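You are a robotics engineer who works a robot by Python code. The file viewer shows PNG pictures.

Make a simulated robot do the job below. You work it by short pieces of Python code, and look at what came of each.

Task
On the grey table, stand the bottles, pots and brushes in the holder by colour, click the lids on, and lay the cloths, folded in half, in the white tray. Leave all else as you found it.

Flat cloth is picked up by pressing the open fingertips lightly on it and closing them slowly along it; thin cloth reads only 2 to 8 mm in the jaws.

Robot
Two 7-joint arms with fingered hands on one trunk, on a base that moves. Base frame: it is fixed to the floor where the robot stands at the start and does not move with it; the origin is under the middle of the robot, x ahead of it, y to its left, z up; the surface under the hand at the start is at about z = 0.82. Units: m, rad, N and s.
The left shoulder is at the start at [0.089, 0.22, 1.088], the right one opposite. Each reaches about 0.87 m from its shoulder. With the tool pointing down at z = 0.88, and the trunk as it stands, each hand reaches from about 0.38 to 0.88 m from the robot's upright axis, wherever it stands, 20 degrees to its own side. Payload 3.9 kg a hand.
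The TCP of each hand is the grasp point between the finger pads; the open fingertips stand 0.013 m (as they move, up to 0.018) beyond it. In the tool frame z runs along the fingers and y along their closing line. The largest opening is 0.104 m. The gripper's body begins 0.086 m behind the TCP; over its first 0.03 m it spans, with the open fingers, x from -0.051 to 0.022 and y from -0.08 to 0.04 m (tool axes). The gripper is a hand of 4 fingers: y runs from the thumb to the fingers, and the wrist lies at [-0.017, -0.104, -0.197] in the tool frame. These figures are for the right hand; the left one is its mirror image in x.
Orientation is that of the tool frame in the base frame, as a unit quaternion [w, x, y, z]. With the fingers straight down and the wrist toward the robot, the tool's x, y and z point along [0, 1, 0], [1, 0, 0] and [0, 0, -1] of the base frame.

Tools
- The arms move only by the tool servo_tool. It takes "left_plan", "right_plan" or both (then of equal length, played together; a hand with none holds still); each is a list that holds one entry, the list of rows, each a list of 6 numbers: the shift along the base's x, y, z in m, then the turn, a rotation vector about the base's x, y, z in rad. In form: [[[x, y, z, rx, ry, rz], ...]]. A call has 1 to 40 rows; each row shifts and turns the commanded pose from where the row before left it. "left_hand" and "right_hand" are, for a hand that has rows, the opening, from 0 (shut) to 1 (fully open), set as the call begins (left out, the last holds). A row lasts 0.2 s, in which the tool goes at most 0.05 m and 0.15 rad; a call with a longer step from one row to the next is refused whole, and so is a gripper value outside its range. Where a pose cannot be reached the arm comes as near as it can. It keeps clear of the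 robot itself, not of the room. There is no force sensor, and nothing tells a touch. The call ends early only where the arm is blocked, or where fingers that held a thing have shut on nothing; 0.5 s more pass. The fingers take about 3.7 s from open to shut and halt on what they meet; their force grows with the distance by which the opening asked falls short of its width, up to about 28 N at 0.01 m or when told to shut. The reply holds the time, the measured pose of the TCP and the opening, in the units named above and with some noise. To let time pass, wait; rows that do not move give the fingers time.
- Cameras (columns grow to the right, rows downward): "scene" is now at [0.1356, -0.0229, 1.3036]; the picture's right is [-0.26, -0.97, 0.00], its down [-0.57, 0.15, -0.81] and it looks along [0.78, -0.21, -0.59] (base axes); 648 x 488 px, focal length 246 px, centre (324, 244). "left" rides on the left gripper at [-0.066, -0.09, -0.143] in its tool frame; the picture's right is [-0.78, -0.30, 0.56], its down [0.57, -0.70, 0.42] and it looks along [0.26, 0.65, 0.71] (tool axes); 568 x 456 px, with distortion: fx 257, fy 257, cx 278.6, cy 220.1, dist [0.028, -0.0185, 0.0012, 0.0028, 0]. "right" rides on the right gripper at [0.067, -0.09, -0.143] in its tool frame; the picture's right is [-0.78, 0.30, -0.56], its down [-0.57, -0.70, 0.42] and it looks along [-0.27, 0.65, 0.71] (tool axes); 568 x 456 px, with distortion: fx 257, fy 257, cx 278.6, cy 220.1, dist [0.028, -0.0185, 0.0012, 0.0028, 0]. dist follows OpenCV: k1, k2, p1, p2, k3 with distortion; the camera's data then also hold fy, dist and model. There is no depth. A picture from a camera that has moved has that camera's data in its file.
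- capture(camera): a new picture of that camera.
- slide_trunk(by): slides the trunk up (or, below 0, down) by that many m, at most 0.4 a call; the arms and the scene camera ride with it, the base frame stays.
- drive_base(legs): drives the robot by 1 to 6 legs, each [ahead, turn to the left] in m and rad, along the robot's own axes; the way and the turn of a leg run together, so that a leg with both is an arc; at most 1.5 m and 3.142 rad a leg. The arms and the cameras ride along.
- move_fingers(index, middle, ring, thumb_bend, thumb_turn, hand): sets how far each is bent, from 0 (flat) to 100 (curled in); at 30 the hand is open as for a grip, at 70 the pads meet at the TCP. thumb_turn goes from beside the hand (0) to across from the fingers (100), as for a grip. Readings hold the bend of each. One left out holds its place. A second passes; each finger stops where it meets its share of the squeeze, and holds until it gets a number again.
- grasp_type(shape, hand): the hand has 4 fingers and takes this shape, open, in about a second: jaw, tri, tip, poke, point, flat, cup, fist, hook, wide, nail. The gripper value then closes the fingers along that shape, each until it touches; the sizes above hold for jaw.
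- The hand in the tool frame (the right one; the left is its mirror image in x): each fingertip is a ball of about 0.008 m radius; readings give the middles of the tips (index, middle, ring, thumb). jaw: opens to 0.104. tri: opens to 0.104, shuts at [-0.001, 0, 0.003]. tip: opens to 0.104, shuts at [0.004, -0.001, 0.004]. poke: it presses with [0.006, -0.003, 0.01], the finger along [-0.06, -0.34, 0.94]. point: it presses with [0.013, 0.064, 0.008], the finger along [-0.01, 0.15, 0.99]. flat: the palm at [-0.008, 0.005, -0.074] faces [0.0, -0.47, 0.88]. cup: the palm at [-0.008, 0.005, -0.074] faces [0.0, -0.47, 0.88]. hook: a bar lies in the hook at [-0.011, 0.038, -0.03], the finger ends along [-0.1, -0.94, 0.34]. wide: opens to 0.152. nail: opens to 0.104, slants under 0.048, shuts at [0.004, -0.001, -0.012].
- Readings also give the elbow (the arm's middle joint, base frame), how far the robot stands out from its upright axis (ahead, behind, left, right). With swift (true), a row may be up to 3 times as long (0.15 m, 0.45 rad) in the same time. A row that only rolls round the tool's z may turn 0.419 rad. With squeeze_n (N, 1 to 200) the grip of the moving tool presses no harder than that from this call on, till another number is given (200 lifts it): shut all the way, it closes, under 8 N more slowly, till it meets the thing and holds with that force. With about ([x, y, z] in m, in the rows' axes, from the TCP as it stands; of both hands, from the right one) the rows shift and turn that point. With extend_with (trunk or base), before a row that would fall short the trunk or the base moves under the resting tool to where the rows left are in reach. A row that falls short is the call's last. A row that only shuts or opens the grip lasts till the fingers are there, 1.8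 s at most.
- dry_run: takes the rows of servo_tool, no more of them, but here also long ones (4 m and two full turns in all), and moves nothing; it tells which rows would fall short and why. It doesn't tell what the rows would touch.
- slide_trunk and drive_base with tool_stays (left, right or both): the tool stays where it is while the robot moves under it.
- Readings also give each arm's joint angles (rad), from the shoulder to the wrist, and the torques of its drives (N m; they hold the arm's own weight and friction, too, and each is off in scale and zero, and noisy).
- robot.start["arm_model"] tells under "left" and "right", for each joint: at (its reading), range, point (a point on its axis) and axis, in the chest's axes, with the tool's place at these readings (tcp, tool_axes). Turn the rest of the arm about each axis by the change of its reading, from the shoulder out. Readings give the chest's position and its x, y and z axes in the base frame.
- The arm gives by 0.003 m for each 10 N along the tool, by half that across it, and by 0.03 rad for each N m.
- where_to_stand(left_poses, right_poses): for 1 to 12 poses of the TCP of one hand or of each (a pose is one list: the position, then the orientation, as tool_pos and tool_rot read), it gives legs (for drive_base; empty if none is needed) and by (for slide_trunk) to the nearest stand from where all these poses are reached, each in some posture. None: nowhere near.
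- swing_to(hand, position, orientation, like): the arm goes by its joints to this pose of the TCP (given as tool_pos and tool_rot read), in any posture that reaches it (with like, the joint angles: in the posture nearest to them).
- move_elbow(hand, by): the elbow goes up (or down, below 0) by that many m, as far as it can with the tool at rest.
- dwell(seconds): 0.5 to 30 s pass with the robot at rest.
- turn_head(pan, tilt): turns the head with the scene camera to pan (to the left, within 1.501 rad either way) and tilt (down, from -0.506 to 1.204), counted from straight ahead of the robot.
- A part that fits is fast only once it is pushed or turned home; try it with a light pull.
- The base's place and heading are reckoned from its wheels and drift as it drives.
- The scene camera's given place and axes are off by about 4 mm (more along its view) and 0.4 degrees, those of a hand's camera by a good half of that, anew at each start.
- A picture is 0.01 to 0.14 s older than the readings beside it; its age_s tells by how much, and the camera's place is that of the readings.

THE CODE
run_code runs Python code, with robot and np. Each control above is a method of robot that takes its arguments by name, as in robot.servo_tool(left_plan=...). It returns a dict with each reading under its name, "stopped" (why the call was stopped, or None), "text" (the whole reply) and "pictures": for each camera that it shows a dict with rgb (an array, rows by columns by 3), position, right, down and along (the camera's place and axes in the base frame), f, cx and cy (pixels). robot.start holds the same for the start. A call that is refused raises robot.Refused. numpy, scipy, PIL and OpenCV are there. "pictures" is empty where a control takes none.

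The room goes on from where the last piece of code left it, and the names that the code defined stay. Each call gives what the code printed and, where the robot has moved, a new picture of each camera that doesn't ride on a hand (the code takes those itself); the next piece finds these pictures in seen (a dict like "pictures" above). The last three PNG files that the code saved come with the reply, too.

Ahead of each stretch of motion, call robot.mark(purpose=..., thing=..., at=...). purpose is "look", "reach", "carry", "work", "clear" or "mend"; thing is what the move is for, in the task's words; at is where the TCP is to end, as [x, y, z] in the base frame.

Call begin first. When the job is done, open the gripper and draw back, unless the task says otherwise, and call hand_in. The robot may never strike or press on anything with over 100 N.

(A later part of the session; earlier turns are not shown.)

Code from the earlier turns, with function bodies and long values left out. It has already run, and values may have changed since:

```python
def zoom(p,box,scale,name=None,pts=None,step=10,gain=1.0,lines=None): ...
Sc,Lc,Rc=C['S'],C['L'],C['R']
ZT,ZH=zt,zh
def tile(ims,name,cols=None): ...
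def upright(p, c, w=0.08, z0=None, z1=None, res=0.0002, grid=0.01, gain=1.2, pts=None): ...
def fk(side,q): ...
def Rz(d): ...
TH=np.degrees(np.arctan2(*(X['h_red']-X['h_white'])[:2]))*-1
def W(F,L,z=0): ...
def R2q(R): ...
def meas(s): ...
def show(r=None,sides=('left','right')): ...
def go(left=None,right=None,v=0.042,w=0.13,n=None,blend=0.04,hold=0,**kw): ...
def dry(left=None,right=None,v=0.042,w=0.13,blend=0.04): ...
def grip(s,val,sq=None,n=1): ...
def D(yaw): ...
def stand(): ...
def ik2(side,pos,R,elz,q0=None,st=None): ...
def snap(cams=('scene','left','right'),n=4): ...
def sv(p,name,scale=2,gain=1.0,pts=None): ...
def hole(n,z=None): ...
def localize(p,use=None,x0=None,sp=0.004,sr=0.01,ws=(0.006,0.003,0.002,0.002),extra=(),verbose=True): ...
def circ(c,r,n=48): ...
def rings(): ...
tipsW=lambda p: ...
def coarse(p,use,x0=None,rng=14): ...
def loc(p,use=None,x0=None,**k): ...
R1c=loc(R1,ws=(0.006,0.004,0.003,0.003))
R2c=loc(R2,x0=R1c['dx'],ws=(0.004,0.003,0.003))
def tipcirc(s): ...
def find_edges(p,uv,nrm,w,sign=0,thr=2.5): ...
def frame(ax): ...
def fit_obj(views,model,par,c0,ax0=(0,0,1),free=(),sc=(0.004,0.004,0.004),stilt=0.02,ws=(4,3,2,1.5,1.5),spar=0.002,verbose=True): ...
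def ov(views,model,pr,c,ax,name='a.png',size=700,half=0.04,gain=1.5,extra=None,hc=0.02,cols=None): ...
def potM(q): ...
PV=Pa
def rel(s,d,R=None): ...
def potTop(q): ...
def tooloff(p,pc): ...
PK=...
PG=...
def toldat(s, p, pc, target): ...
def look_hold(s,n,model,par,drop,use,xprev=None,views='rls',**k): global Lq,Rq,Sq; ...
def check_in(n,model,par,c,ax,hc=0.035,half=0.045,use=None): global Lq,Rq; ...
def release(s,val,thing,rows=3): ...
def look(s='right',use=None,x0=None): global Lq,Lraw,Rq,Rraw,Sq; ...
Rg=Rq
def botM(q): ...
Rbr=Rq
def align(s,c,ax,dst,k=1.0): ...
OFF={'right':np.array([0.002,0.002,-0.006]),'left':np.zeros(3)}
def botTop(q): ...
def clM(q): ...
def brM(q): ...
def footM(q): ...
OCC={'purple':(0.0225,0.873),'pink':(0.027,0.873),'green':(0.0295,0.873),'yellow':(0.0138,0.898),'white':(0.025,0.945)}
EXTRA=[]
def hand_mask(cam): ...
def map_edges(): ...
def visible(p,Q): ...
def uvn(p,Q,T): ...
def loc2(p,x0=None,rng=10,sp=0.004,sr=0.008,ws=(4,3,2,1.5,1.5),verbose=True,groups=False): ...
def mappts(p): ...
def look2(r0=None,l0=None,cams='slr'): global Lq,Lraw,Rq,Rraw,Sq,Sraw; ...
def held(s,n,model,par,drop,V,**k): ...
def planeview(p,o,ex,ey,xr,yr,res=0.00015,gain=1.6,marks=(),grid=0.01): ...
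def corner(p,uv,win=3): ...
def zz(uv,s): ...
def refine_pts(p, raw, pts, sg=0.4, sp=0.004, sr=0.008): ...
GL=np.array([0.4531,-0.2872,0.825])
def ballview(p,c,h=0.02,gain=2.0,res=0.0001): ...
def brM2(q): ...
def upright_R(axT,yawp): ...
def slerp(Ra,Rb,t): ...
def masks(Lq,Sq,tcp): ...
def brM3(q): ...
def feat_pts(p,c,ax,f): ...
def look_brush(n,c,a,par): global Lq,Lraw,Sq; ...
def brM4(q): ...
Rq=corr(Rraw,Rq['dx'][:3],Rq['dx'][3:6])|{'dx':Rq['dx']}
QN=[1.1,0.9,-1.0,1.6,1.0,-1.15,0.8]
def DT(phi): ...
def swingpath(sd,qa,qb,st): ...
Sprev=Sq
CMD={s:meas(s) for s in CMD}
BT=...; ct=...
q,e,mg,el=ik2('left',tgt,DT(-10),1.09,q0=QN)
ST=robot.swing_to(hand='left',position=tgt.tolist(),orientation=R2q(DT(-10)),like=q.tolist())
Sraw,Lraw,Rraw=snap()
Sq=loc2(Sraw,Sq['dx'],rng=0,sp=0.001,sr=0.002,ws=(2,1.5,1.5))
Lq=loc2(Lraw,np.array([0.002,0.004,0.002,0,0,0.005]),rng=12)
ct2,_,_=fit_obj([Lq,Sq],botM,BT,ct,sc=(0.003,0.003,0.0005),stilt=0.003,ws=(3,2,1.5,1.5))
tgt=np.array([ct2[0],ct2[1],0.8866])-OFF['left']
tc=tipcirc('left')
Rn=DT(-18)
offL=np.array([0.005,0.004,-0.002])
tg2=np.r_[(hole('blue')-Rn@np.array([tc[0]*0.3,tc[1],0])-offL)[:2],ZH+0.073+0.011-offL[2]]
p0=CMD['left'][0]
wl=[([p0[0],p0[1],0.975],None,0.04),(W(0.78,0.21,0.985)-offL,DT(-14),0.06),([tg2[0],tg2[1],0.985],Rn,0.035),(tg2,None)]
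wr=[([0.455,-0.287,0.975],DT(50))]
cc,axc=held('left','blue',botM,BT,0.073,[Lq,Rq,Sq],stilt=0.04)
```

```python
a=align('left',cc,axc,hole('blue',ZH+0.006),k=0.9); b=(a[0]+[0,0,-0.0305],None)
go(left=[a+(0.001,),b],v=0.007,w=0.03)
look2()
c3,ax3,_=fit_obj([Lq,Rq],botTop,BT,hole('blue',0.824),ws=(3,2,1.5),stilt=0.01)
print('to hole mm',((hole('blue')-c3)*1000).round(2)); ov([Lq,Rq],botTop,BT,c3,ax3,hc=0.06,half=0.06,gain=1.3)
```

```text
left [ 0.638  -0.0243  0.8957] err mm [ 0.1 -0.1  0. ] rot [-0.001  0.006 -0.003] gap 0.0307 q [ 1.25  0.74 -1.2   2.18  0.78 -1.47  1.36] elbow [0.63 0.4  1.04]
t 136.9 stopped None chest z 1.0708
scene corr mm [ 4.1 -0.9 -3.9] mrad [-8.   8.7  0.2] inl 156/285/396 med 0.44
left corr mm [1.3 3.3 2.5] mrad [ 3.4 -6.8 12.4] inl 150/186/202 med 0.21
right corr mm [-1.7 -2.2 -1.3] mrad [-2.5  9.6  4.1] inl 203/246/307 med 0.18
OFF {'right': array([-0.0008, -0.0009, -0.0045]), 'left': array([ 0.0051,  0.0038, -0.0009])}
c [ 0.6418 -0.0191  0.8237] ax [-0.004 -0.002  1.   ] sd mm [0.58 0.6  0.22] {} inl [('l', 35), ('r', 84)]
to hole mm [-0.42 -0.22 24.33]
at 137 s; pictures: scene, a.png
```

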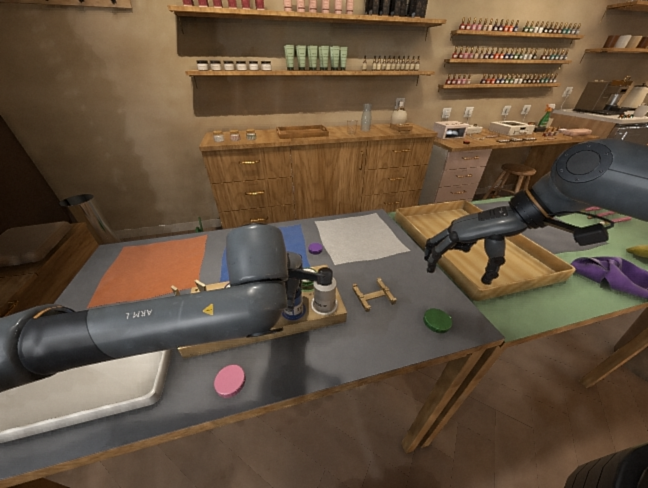

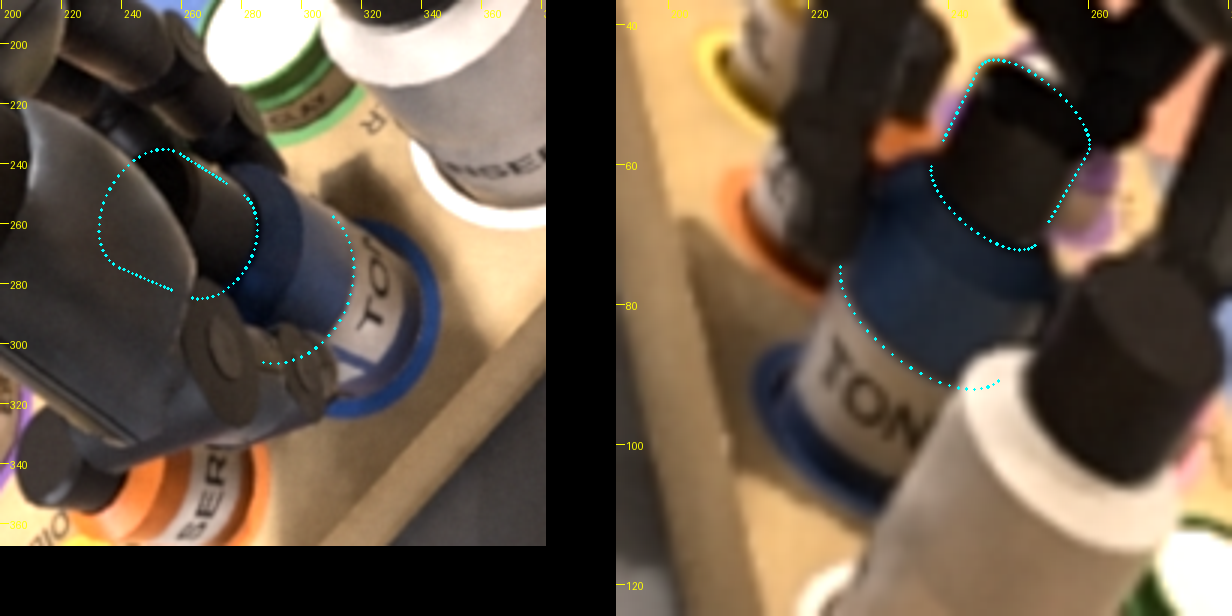

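```python
release('left',0.54,'toner bottle (blue)')
OCC['blue']=(0.021,0.933)
p0=CMD['left'][0]
wl=[([p0[0],p0[1],1.035],None,0.04),(W(0.72,0.40,1.04),DT(-45),0.06),(W(0.76,0.555,0.99),DT(-60))]
wr=[(np.r_[GL[:2],0.862]-OFF['right'],DT(55))]
dry(left=wl,right=wr)
robot.mark(purpose='reach',thing='green lid',at=(np.r_[GL[:2],0.8272]-OFF['right']).tolist())
go(left=wl,right=wr)
EXTRA[:]=[]
look2(l0=np.array([0.003,0.008,0.003,0,0,0.005]))
def lidM(q): return [('c',q['r'],0.0,'near'),('c',q['rt'],q['H'],'far'),('c',q['rt'],q['H'],'near')]
LG=dict(r=0.029,rt=0.0285,H=0.0115)
gl,_,LG=fit_obj([Rq,R2c,R1c,Sq],lidM,LG,np.r_[GL[:2],0.814],free=list(LG),sc=(0.003,0.003,0.0005),stilt=0.002,ws=(3,2,1.5,1.5))
ov([Rq,R2c],lidM,LG,gl,np.array([0,0,1.]),hc=0.005,gain=1.6); sv(Lq,'b.png',pts=mappts(Lq))
tile([upright(p,gl,0.08,z0=ZT-0.035,z1=ZT+0.045,res=0.00012,grid=0.005,gain=1.6) for p in (Rq,R2c)],'c.png')
```

```text
15 rows: every row is in reach
left fingertips at the last pose, as now bent (base frame): [[0.897, 0.235, 0.986], [0.918, 0.238, 0.986], [0.929, 0.284, 1.045], [0.894, 0.308, 0.987]]
right fingertips at the last pose, as now bent (base frame): [[0.485, -0.25, 0.863], [0.498, -0.268, 0.863], [0.465, -0.315, 0.921], [0.414, -0.314, 0.864]]
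left [0.9012 0.2718 0.9894] err mm [ 0.2  0.1 -0.6] rot [-0.    -0.     0.001] gap 0.057 q [ 1.08  1.16 -0.56  1.36  1.79 -1.47 -0.62] elbow [0.6  0.52 1.07]
right [ 0.4541 -0.2861  0.8667] err mm [0.2 0.2 0.2] rot [ 0.003 -0.004 -0.001] gap 0.0784 q [ 1.47  2.17 -1.65  2.26  2.27 -0.82 -0.89] elbow [ 0.06 -0.27  1.18]
t 142.0 stopped None chest z 1.0701
scene corr mm [ 4.3 -0.9 -3.9] mrad [-7.8  8.7  0.5] inl 276/295/319 med 0.19
left corr mm [ 0.7 12.   3.2] mrad [-0.7 -2.8  0.6] inl 245/272/272 med 0.17
right corr mm [-1.  -2.1 -1.8] mrad [-2.4  9.6  4.9] inl 118/134/160 med 0.15
OFF {'right': array([-0.0003, -0.0006, -0.0051]), 'left': array([ 0.0023,  0.009 , -0.0006])}
c [ 0.452  -0.2877  0.8136] ax [-0.  0.  1.] sd mm [0.22 0.12 0.38] {'r': np.float64(28.86), 'rt': np.float64(28.95), 'H': np.float64(13.71)} inl [('r', 46), ('r', 48), ('r', 43), ('s', 62)]
at 142 s; pictures: scene, a.png, b.png, c.png
```

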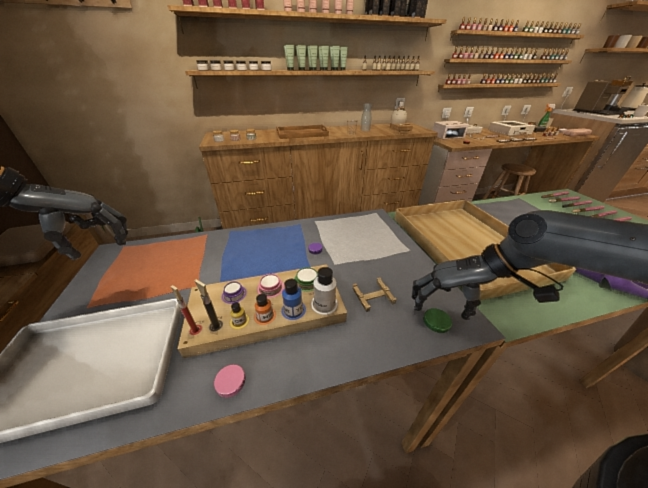

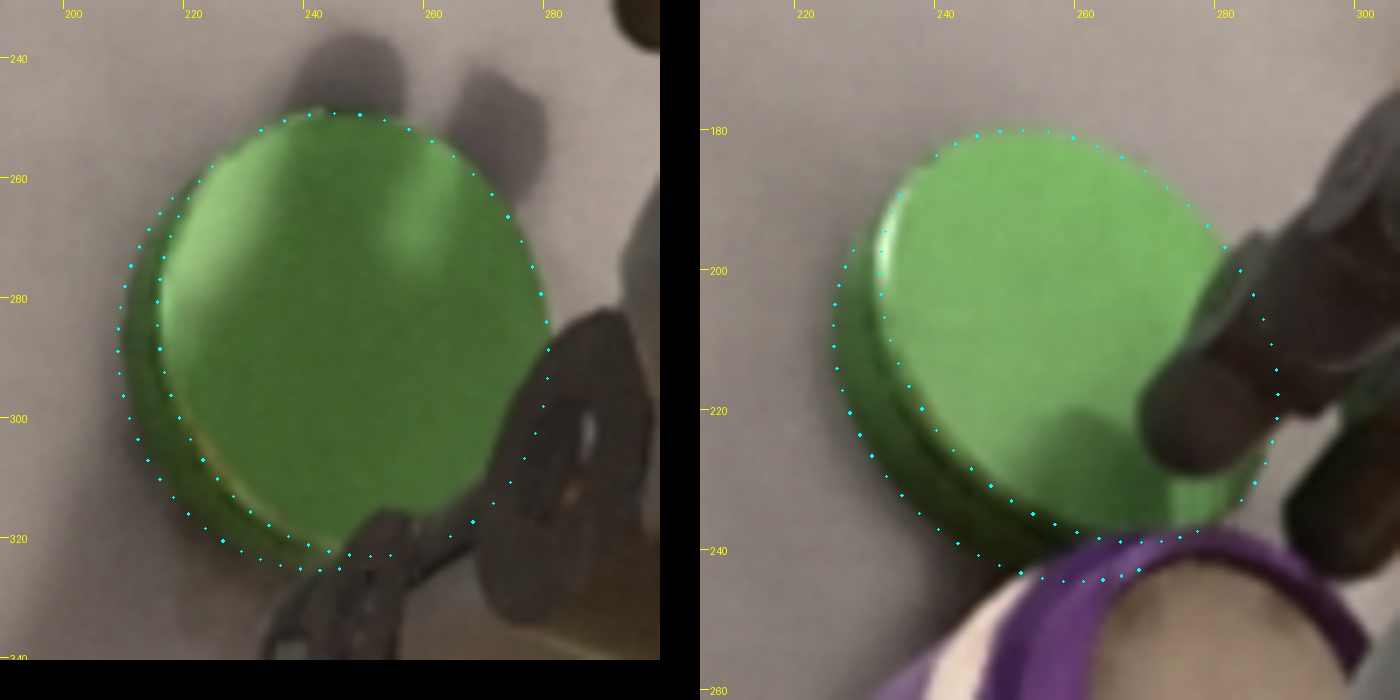

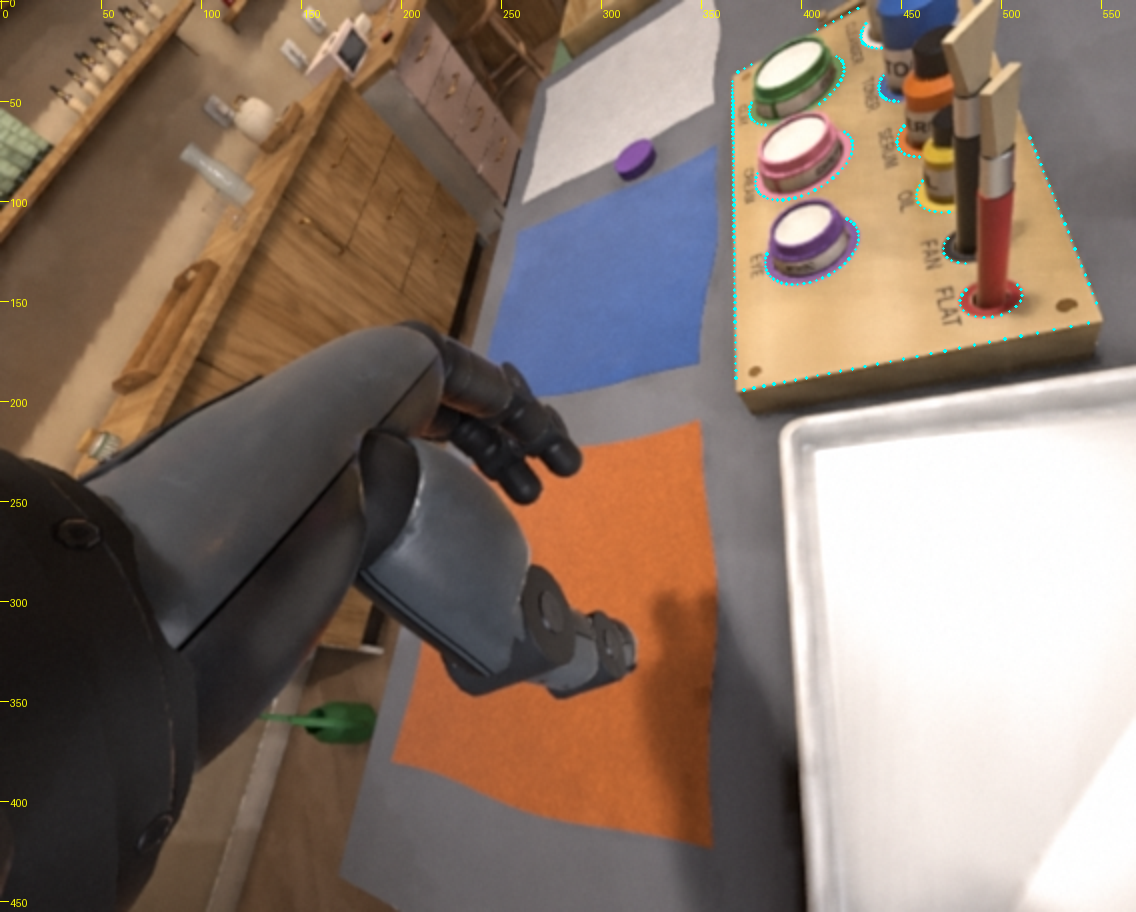

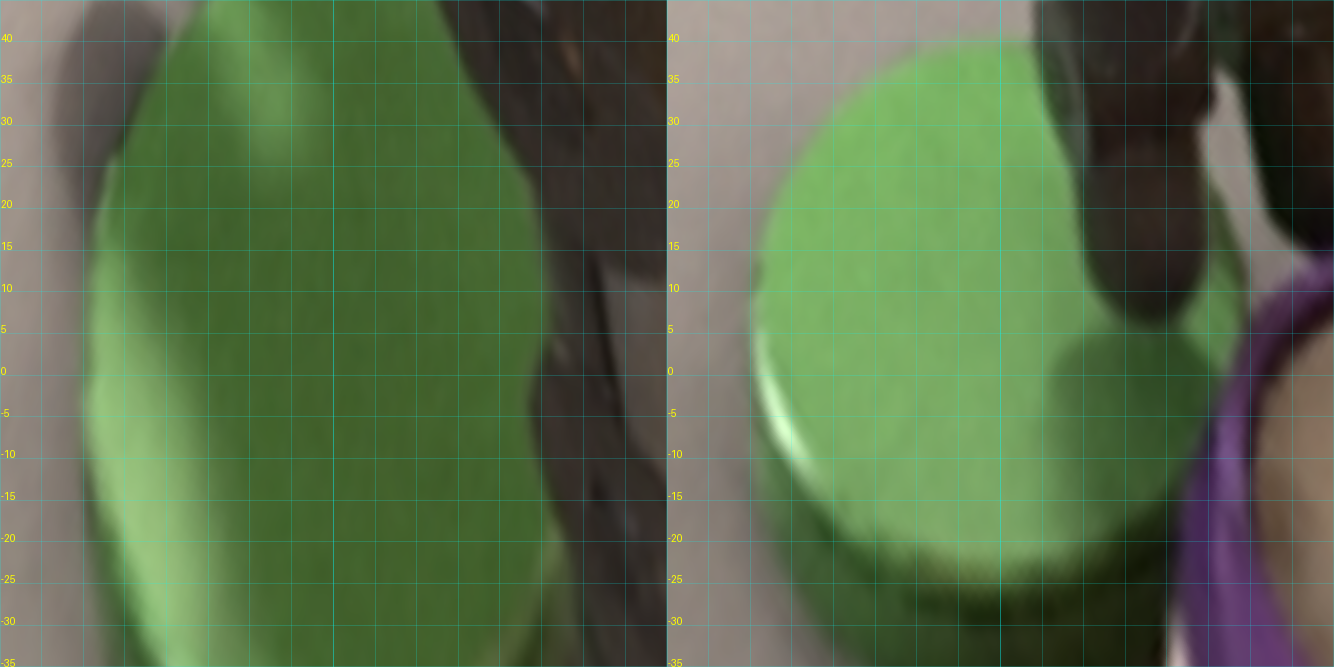

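```python
POT={}
for n,P_ in (('green',PG),('pink',PK),('purple',PV)):
    c_,a_,_=fit_obj([Lq,Sq,Rbr],potTop,P_,hole(n,0.8225),stilt=0.002,ws=(3,2,1.5,1.5)); POT[n]=c_; print(n,((c_-hole(n))*1000).round(2))
Lobs=Lq
tgt=toldat('right',Rraw,Rq,[gl[0],gl[1],0.8272])
go(right=[([tgt[0],tgt[1],0.856],None,0.006),(tgt,None)],v=0.012)
grip('right',0.0,sq=18)
print(tipcirc('right'),ST['right_fingertips'])
Sraw,Rraw=snap(('scene','right'))
tile([zoom(Rraw,(200,200,330,350),5,gain=1.6,step=20),zoom(Sraw,(395,280,495,350),8,gain=1.5)],'a.png')
```

```text
c [ 0.702  -0.0909  0.8217] ax [-0. -0.  1.] sd mm [0.16 0.17 0.15] {} inl [('l', 71), ('s', 57), ('r', 59)]
green [ 1.000e-02  2.200e-01 -2.634e+01]
c [ 0.7329 -0.0055  0.8221] ax [-0. -0.  1.] sd mm [0.18 0.19 0.15] {} inl [('l', 44), ('s', 49), ('r', 47)]
pink [  0.65  -0.4  -25.98]
c [0.7605 0.0755 0.822 ] ax [-0.  0.  1.] sd mm [0.17 0.18 0.12] {} inl [('l', 68), ('s', 61), ('r', 43)]
purple [ -0.25  -0.68 -26.1 ]
right [ 0.4518 -0.2868  0.8327] err mm [-0.5  0.4  0.5] rot [ 0.002 -0.005 -0.001] gap 0.0784 q [ 1.42  2.13 -1.71  2.24  2.26 -0.74 -0.94] elbow [ 0.07 -0.28  1.17]
t 143.3 stopped None chest z 1.0701
right [ 0.4512 -0.2864  0.8328] err mm [-1.1  0.8  0.6] rot [-0.    -0.004 -0.001] gap 0.048 q [ 1.42  2.13 -1.71  2.24  2.26 -0.74 -0.94] elbow [ 0.07 -0.28  1.17]
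t 145.6 stopped None chest z 1.0701
[ 0.000296   -0.00088584  0.03363914] [[0.0104, 0.0312, 0.0046], [-0.011, 0.0308, 0.0042], [-0.0296, -0.0064, -0.06], [-0.001, -0.0345, 0.0034]]
at 146 s; pictures: scene, a.png
```

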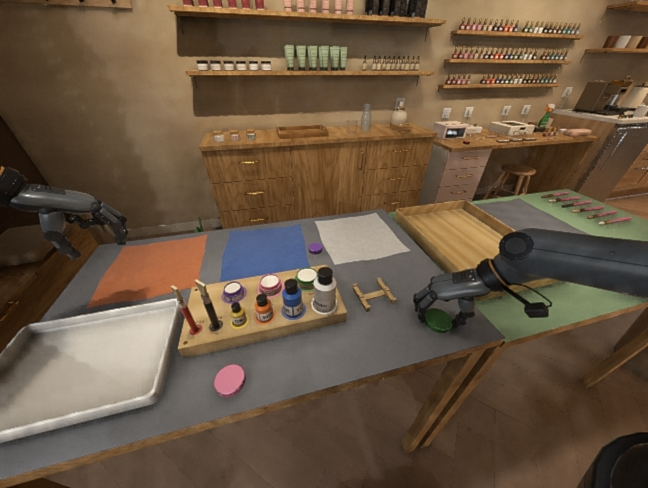

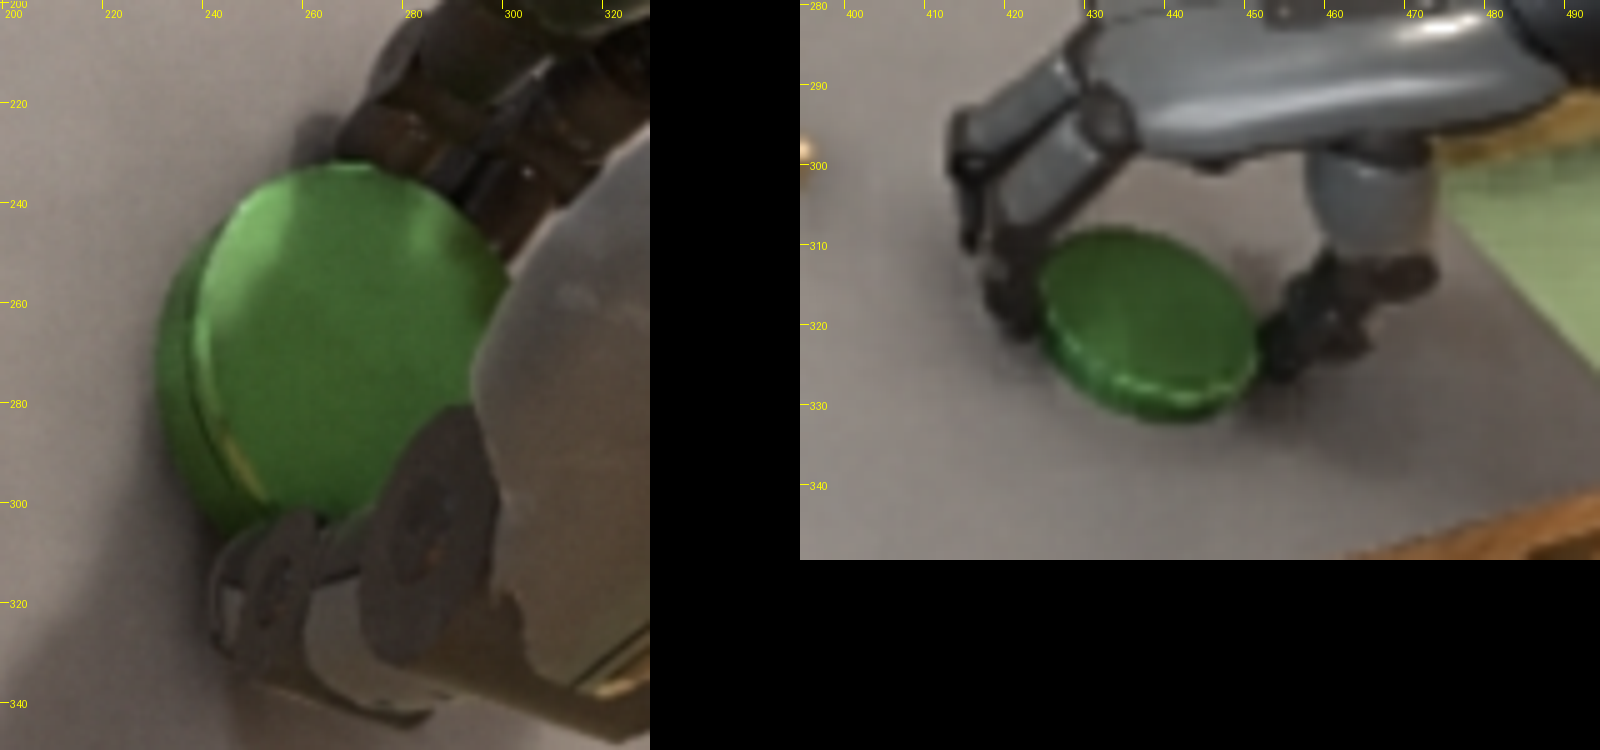

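```python
Rlid0=Rraw
p0=CMD['right'][0]; offR=np.array([0.002,0.003,-0.005]); Rn=DT(70); tc=tipcirc('right')
tgt=np.r_[(POT['green']-Rn@np.array([tc[0]*0.3,tc[1]+0.001,0])-offR)[:2],0.895-offR[2]]
wps=[(p0+[0,0,0.06],None,0.03),(W(0.70,0.0,0.925),DT(65),0.06),([tgt[0],tgt[1],0.92],Rn,0.015),(tgt,None)]
dry(right=wps,v=0.036)
robot.mark(purpose='carry',thing='green lid',at=[tgt[0],tgt[1],0.881])
go(right=wps,v=0.036)
look2(r0=np.array([0.001,0.003,-0.002,-0.003,0.008,0.003]))
sv(Rq,'b.png',pts=mappts(Rq),gain=1.2)
def lid_fit(n,par,V=None,ws=(4,3,2,1.5,1.5),c0=None,stilt=0.03,ax0=(0,0,1)):
    V=V or [Rq,Lq,Sq]
    tc=tipcirc('right')
    if c0 is None: c0=meas('right')[0]+OFF['right']+meas('right')[1]@[tc[0]*0.3,tc[1]+0.001,0.0137]
    print('guess',np.round(c0,4))
    c,ax,_=fit_obj(V,lidM,par,c0,ax0,ws=ws,sc=(0.002,0.002,0.002),stilt=stilt)
    print('pot minus lid mm',((POT[n]-c)*1000).round(2)[:2],'lid bottom z',c[2].round(4),'TCP true',(meas('right')[0]+OFF['right']).round(4))
    ov(V,lidM,par,c,ax,hc=0.0,half=0.045,gain=1.6,size=560)
    return c,ax
LG=dict(r=0.029,rt=0.0287,H=0.0133)
cl,al=lid_fit('green',LG)
```

```text
14 rows: every row is in reach
right fingertips at the last pose, as now bent (base frame): [[0.712, -0.063, 0.896], [0.727, -0.077, 0.896], [0.718, -0.118, 0.96], [0.678, -0.122, 0.897]]
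right [ 0.6992 -0.093   0.8999] err mm [-0.8  1.1 -0.1] rot [ 0.001  0.008 -0.003] gap 0.048 q [ 1.62  1.23 -1.55  1.85  2.07 -0.78 -0.44] elbow [ 0.32 -0.29  1.17]
t 148.9 stopped None chest z 1.076
scene corr mm [ 4.4 -0.9 -4.1] mrad [-7.9  8.8  0.7] inl 266/294/321 med 0.18
left corr mm [ 0.4 11.8  3.1] mrad [-0.1 -4.1  0.5] inl 251/272/273 med 0.17
right corr mm [ 0.4  1.1 -2.8] mrad [-3.6  5.8  3.7] inl 200/215/216 med 0.11
OFF {'right': array([ 0.0011,  0.0028, -0.0057]), 'left': array([ 0.0022,  0.0089, -0.0007])}
guess [ 0.7006 -0.0905  0.8805]
c [ 0.7011 -0.091   0.881 ] ax [-0.014  0.012  1.   ] sd mm [0.21 0.18 0.21] {} inl [('r', 44), ('l', 38), ('s', 62)]
pot minus lid mm [0.89 0.06] lid bottom z 0.881 TCP true [ 0.7003 -0.0902  0.8942]
at 149 s; pictures: scene, b.png, a.png
```

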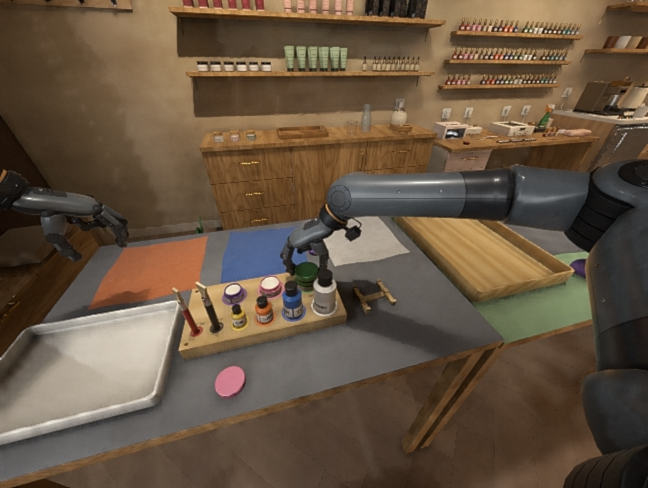

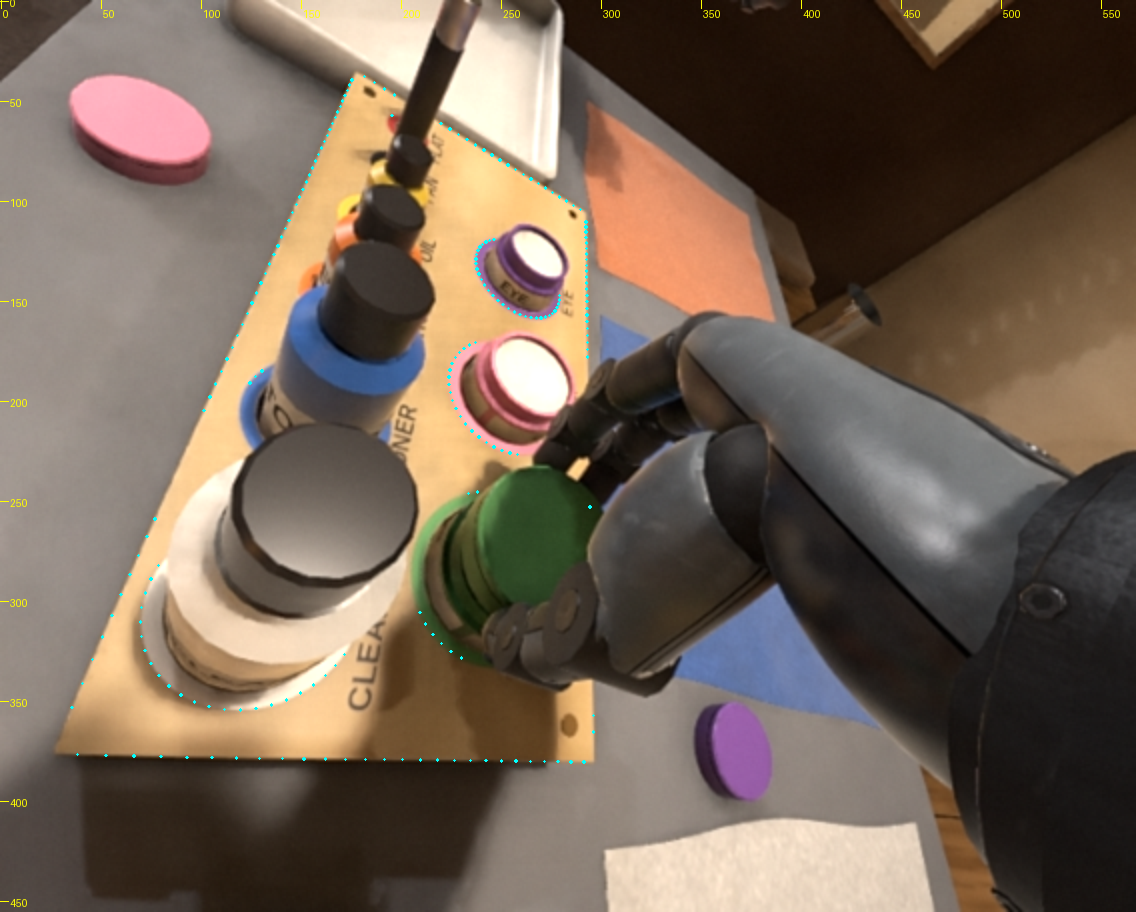

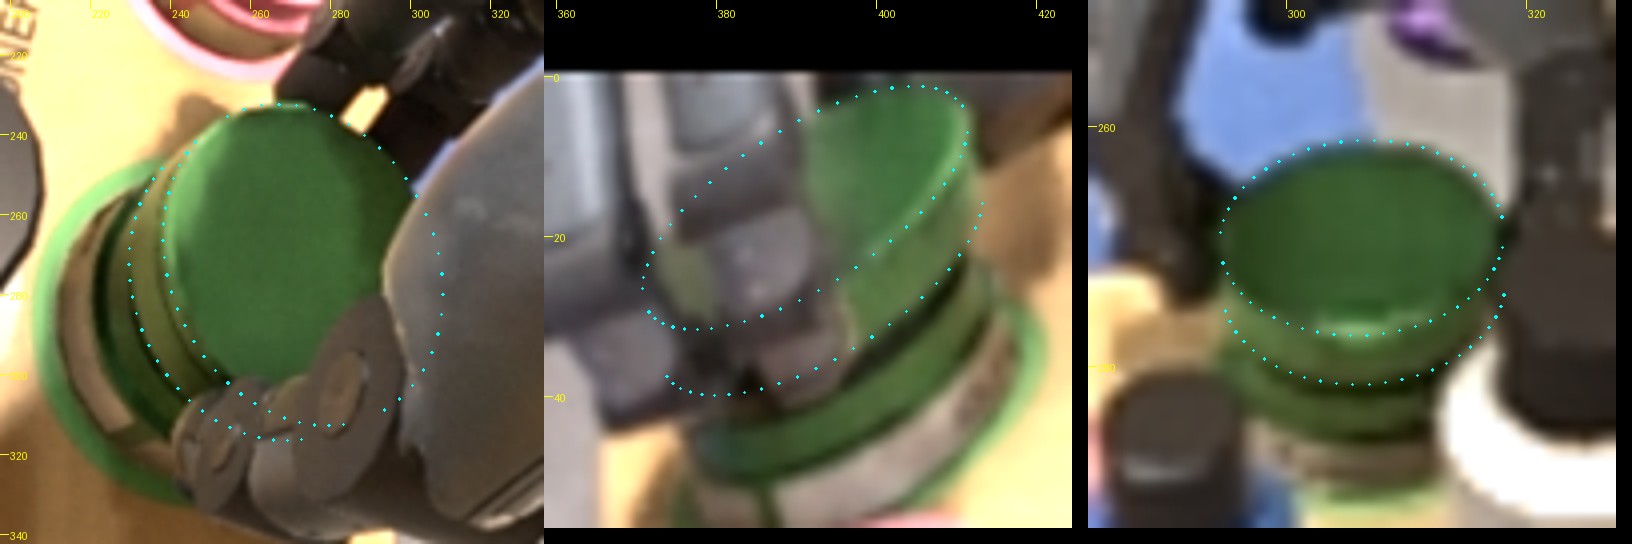

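```python
a=align('right',cl,al,np.r_[POT['green'][:2],0.875],k=0.7); b=(a[0]+[0,0,-0.0115],None)
go(right=[a+(0.001,),b],v=0.005,w=0.03)
print(ST['right_fingertips'],ST['right_joint torques']); T0_=np.array(ST['right_joint torques'])
look2()
cl,al=lid_fit('green',LG,ws=(3,2,1.5,1.5),stilt=0.02)
```

```text
right [ 0.7007 -0.0933  0.8832] err mm [-0.3  0.8  0.7] rot [-0.001  0.005 -0.003] gap 0.048 q [ 1.59  1.21 -1.56  1.84  2.06 -0.76 -0.45] elbow [ 0.32 -0.29  1.16]
t 150.2 stopped None chest z 1.076
[[0.0104, 0.0312, 0.0046], [-0.0114, 0.0304, 0.0041], [-0.03, -0.0053, -0.0642], [-0.0002, -0.0354, 0.0029]] [15.01, 3.93, 8.8, -1.7, -0.57, 0.69, 0.11]
scene corr mm [ 4.6 -0.9 -4.2] mrad [-7.8  8.9  0.8] inl 261/294/321 med 0.19
left corr mm [ 0.3 11.7  3.3] mrad [ 0.5 -4.3  0.8] inl 229/271/273 med 0.18
right corr mm [ 0.2  0.9 -2.6] mrad [-3.8  5.5  3.4] inl 179/201/201 med 0.14
OFF {'right': array([ 0.0009,  0.0026, -0.0054]), 'left': array([ 0.0021,  0.009 , -0.0005])}
guess [ 0.701  -0.0908  0.8641]
c [ 0.7019 -0.0903  0.8645] ax [-0.024  0.008  1.   ] sd mm [0.21 0.19 0.22] {} inl [('r', 32), ('l', 35), ('s', 60)]
pot minus lid mm [ 0.13 -0.61] lid bottom z 0.8645 TCP true [ 0.7016 -0.0907  0.8778]
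at 150 s; pictures: scene, a.png
```

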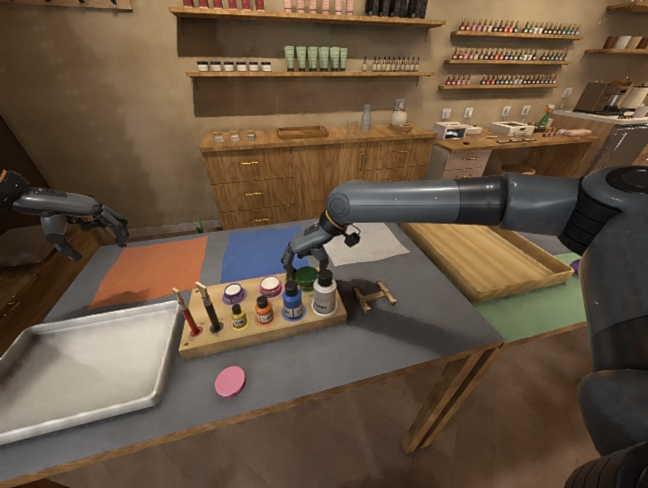

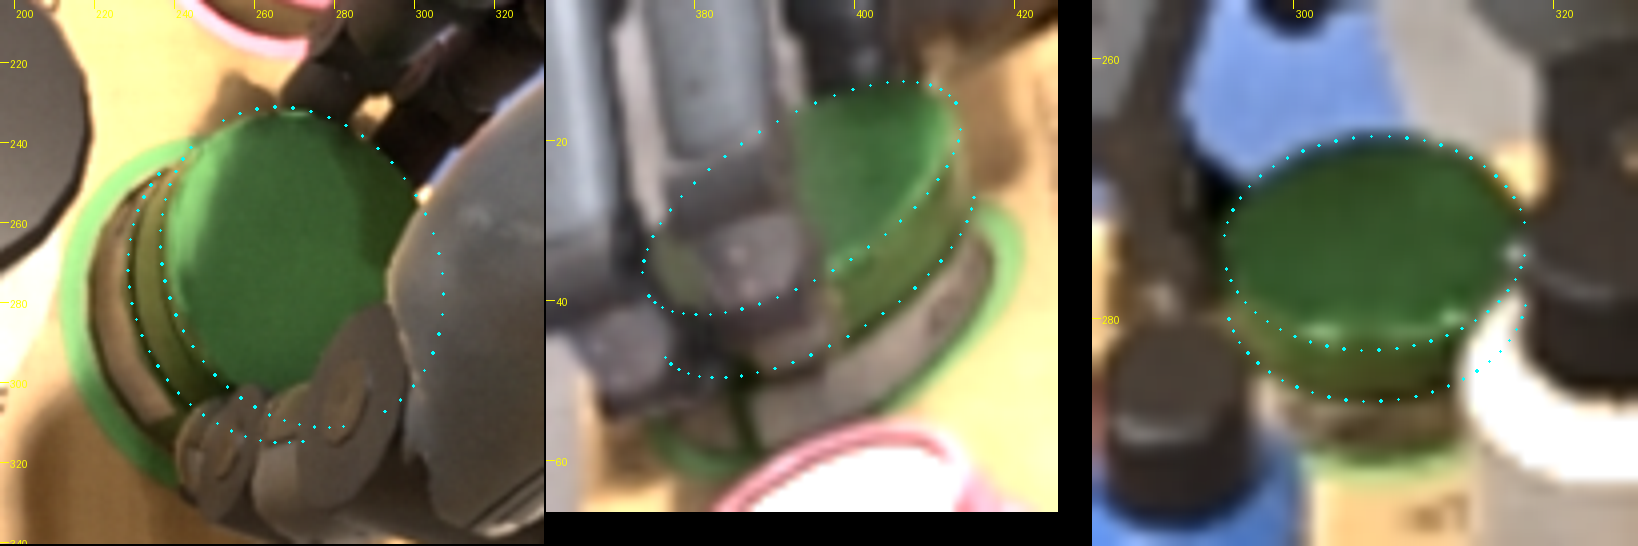

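```python
robot.mark(purpose='work',thing='green lid',at=(CMD['right'][0]+[0,0,-0.003]).tolist())
def force(s,T0):
    q=np.array(ST[s+'_joint angles']); p,R,pts,axs=fk(s,q); J=np.cross(axs,p-pts)
    dT=np.array(ST[s+'_joint torques'])-T0
    return (Rz(stand()[2])@np.linalg.lstsq(J,dT,rcond=None)[0]).round(1)
z0=CMD['right'][0][2]
go(right=[rel('right',[0,0,-0.009])],v=0.003,hold=1)
print(ST['right_fingertips'],'F',force('right',T0_))
look2()
cl,al=lid_fit('green',LG,ws=(3,2,1.5,1.5),stilt=0.02,c0=np.r_[POT['green'][:2],0.863])
```

```text
right [ 0.7008 -0.0929  0.8815] err mm [-0.2  1.2  8. ] rot [-0.    -0.004 -0.003] gap 0.0474 q [ 1.58  1.2  -1.56  1.84  2.05 -0.75 -0.45] elbow [ 0.32 -0.29  1.16]
t 151.4 stopped None chest z 1.0759
[[0.0101, 0.0311, 0.0038], [-0.0114, 0.0304, 0.0041], [-0.0302, -0.0038, -0.0639], [-0.0007, -0.0362, 0.0026]] F [  0.7  -0.3 -11.1]
scene corr mm [ 4.6 -1.  -4.2] mrad [-7.9  8.9  0.9] inl 263/292/321 med 0.20
left corr mm [ 0.5 11.6  3.5] mrad [ 0.7 -3.4  0.6] inl 233/272/273 med 0.19
right corr mm [-0.1  1.  -2.8] mrad [-3.3  4.7  3.1] inl 188/199/200 med 0.15
OFF {'right': array([ 0.0007,  0.0027, -0.0056]), 'left': array([ 0.0022,  0.0088, -0.0004])}
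guess [ 0.702  -0.0909  0.863 ]
c [ 0.7021 -0.0906  0.8638] ax [-0.022  0.024  0.999] sd mm [0.21 0.18 0.21] {} inl [('r', 31), ('l', 41), ('s', 60)]
pot minus lid mm [-0.13 -0.38] lid bottom z 0.8638 TCP true [ 0.7015 -0.0902  0.8759]
at 151 s; pictures: scene, a.png
```

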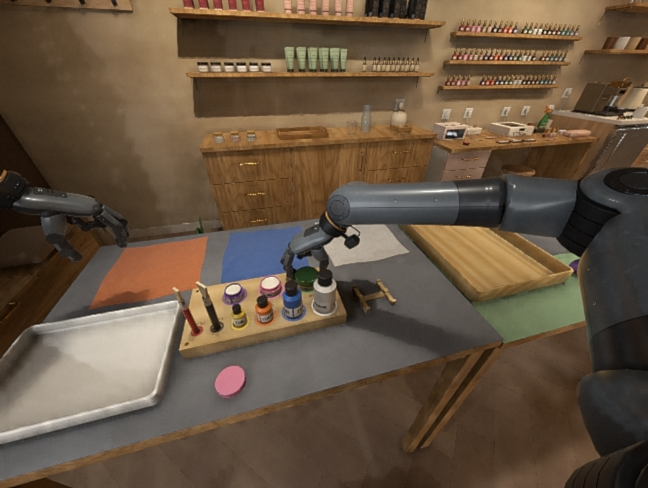

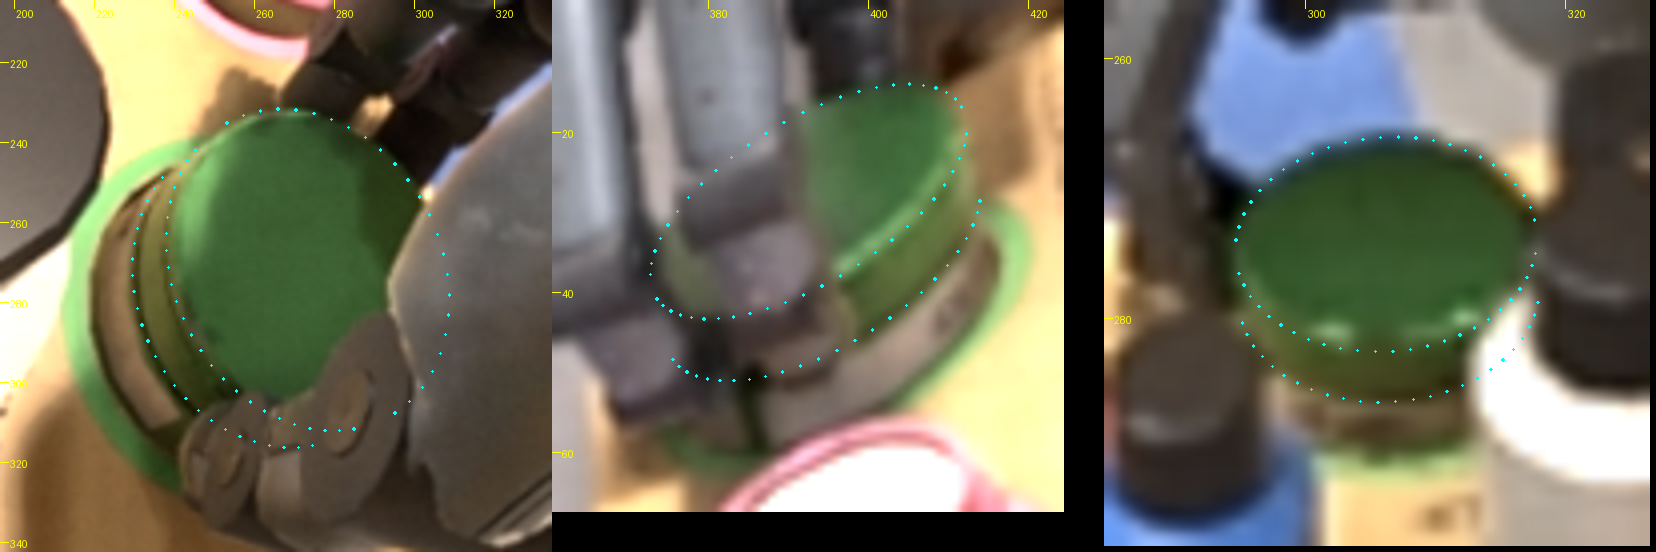

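```python
print(np.array(ST['right_joint torques'])-T0_)
Rp1,Lp1=Rraw,Lraw
go(right=[rel('right',[0,0,-0.007])],v=0.003,hold=1)
print(ST['right_fingertips'],'F',force('right',T0_),np.array(ST['right_joint torques'])-T0_)
look2()
cl,al=lid_fit('green',LG,ws=(3,2,1.5,1.5),stilt=0.02,c0=np.r_[POT['green'][:2],0.863])
```

```text
[-5.31 -1.57 -4.69  0.56  0.1  -1.06 -0.21]
right [ 0.7015 -0.0924  0.8786] err mm [ 0.5  1.7 12.1] rot [-0.001 -0.012 -0.003] gap 0.0474 q [ 1.59  1.2  -1.57  1.84  2.05 -0.73 -0.46] elbow [ 0.33 -0.29  1.16]
t 152.5 stopped None chest z 1.0766
[[0.0111, 0.0301, 0.0045], [-0.0108, 0.03, 0.0041], [-0.0302, -0.0038, -0.0639], [-0.0007, -0.0362, 0.0026]] F [  2.3   0.5 -17.9] [-7.8  -3.18 -7.68  0.95  0.28 -1.45 -0.26]
scene corr mm [ 4.6 -1.1 -4.2] mrad [-7.9  9.1  1. ] inl 260/288/321 med 0.19
left corr mm [ 0.5 11.7  3.4] mrad [ 0.5 -3.3  0.5] inl 226/271/274 med 0.18
right corr mm [ 0.3  1.1 -2.6] mrad [-3.6  6.1  3.2] inl 178/197/197 med 0.13
OFF {'right': array([ 0.001 ,  0.0028, -0.0056]), 'left': array([ 0.0022,  0.009 , -0.0006])}
guess [ 0.702  -0.0909  0.863 ]
c [ 0.7019 -0.0908  0.8635] ax [-0.012  0.003  1.   ] sd mm [0.21 0.16 0.2 ] {} inl [('r', 41), ('l', 39), ('s', 59)]
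pot minus lid mm [ 0.1  -0.09] lid bottom z 0.8635 TCP true [ 0.7025 -0.0896  0.873 ]
at 153 s; pictures: scene, a.png
```

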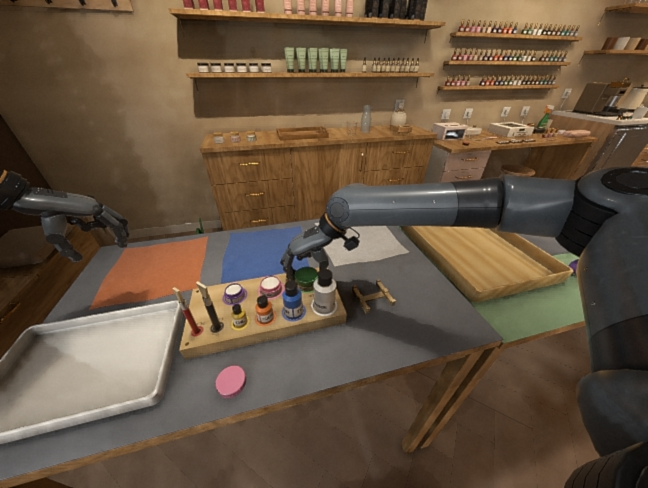

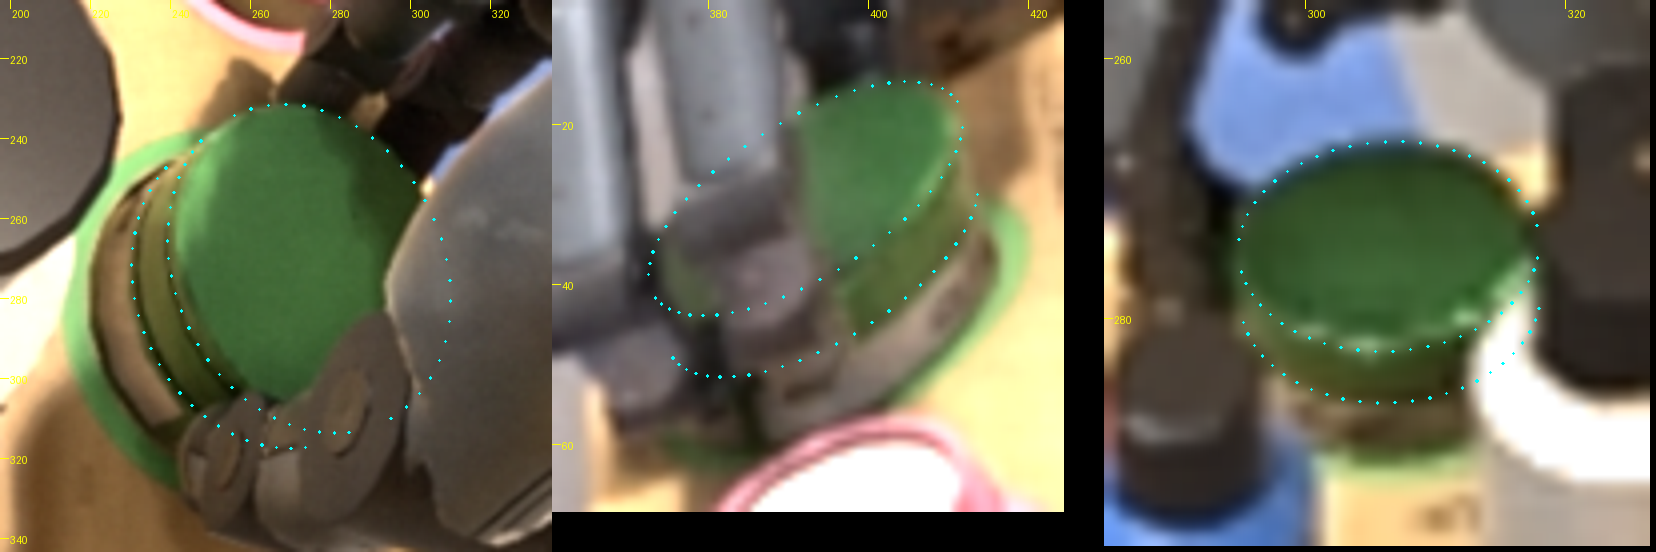

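```python
Rp2,Lp2=Rraw,Lraw
go(right=[rel('right',[0,0,0.0175])],v=0.005)
print(ST['right_fingertips'],'F',force('right',T0_))
look2()
tile([zoom(Lp2,(360,0,430,65),8,gain=1.6),zoom(Lraw,(360,0,430,65),8,gain=1.6),zoom(Rp2,(200,220,320,340),5,gain=1.6,step=20),zoom(Rraw,(200,220,320,340),5,gain=1.6,step=20)],'a.png',2)
```

```text
right [ 0.7006 -0.0936  0.8839] err mm [-0.4  0.5 -0.1] rot [-0.001  0.005 -0.003] gap 0.0474 q [ 1.6   1.21 -1.56  1.84  2.06 -0.76 -0.45] elbow [ 0.32 -0.29  1.16]
t 154.0 stopped None chest z 1.0763
[[0.0103, 0.0311, 0.0037], [-0.0113, 0.0309, 0.0048], [-0.0302, -0.0038, -0.0639], [-0.0007, -0.0362, 0.0026]] F [-0.3 -1.   2.3]
scene corr mm [ 4.7 -1.1 -4.3] mrad [-7.8  9.1  0.9] inl 270/296/321 med 0.17
left corr mm [ 0.6 11.8  3.1] mrad [-0.  -3.5  0.8] inl 234/272/273 med 0.18
right corr mm [ 0.3  1.2 -2.6] mrad [-4.   5.7  3.7] inl 180/199/200 med 0.12
OFF {'right': array([ 0.001 ,  0.0029, -0.0055]), 'left': array([ 0.0023,  0.009 , -0.0008])}
at 154 s; pictures: scene, a.png
```

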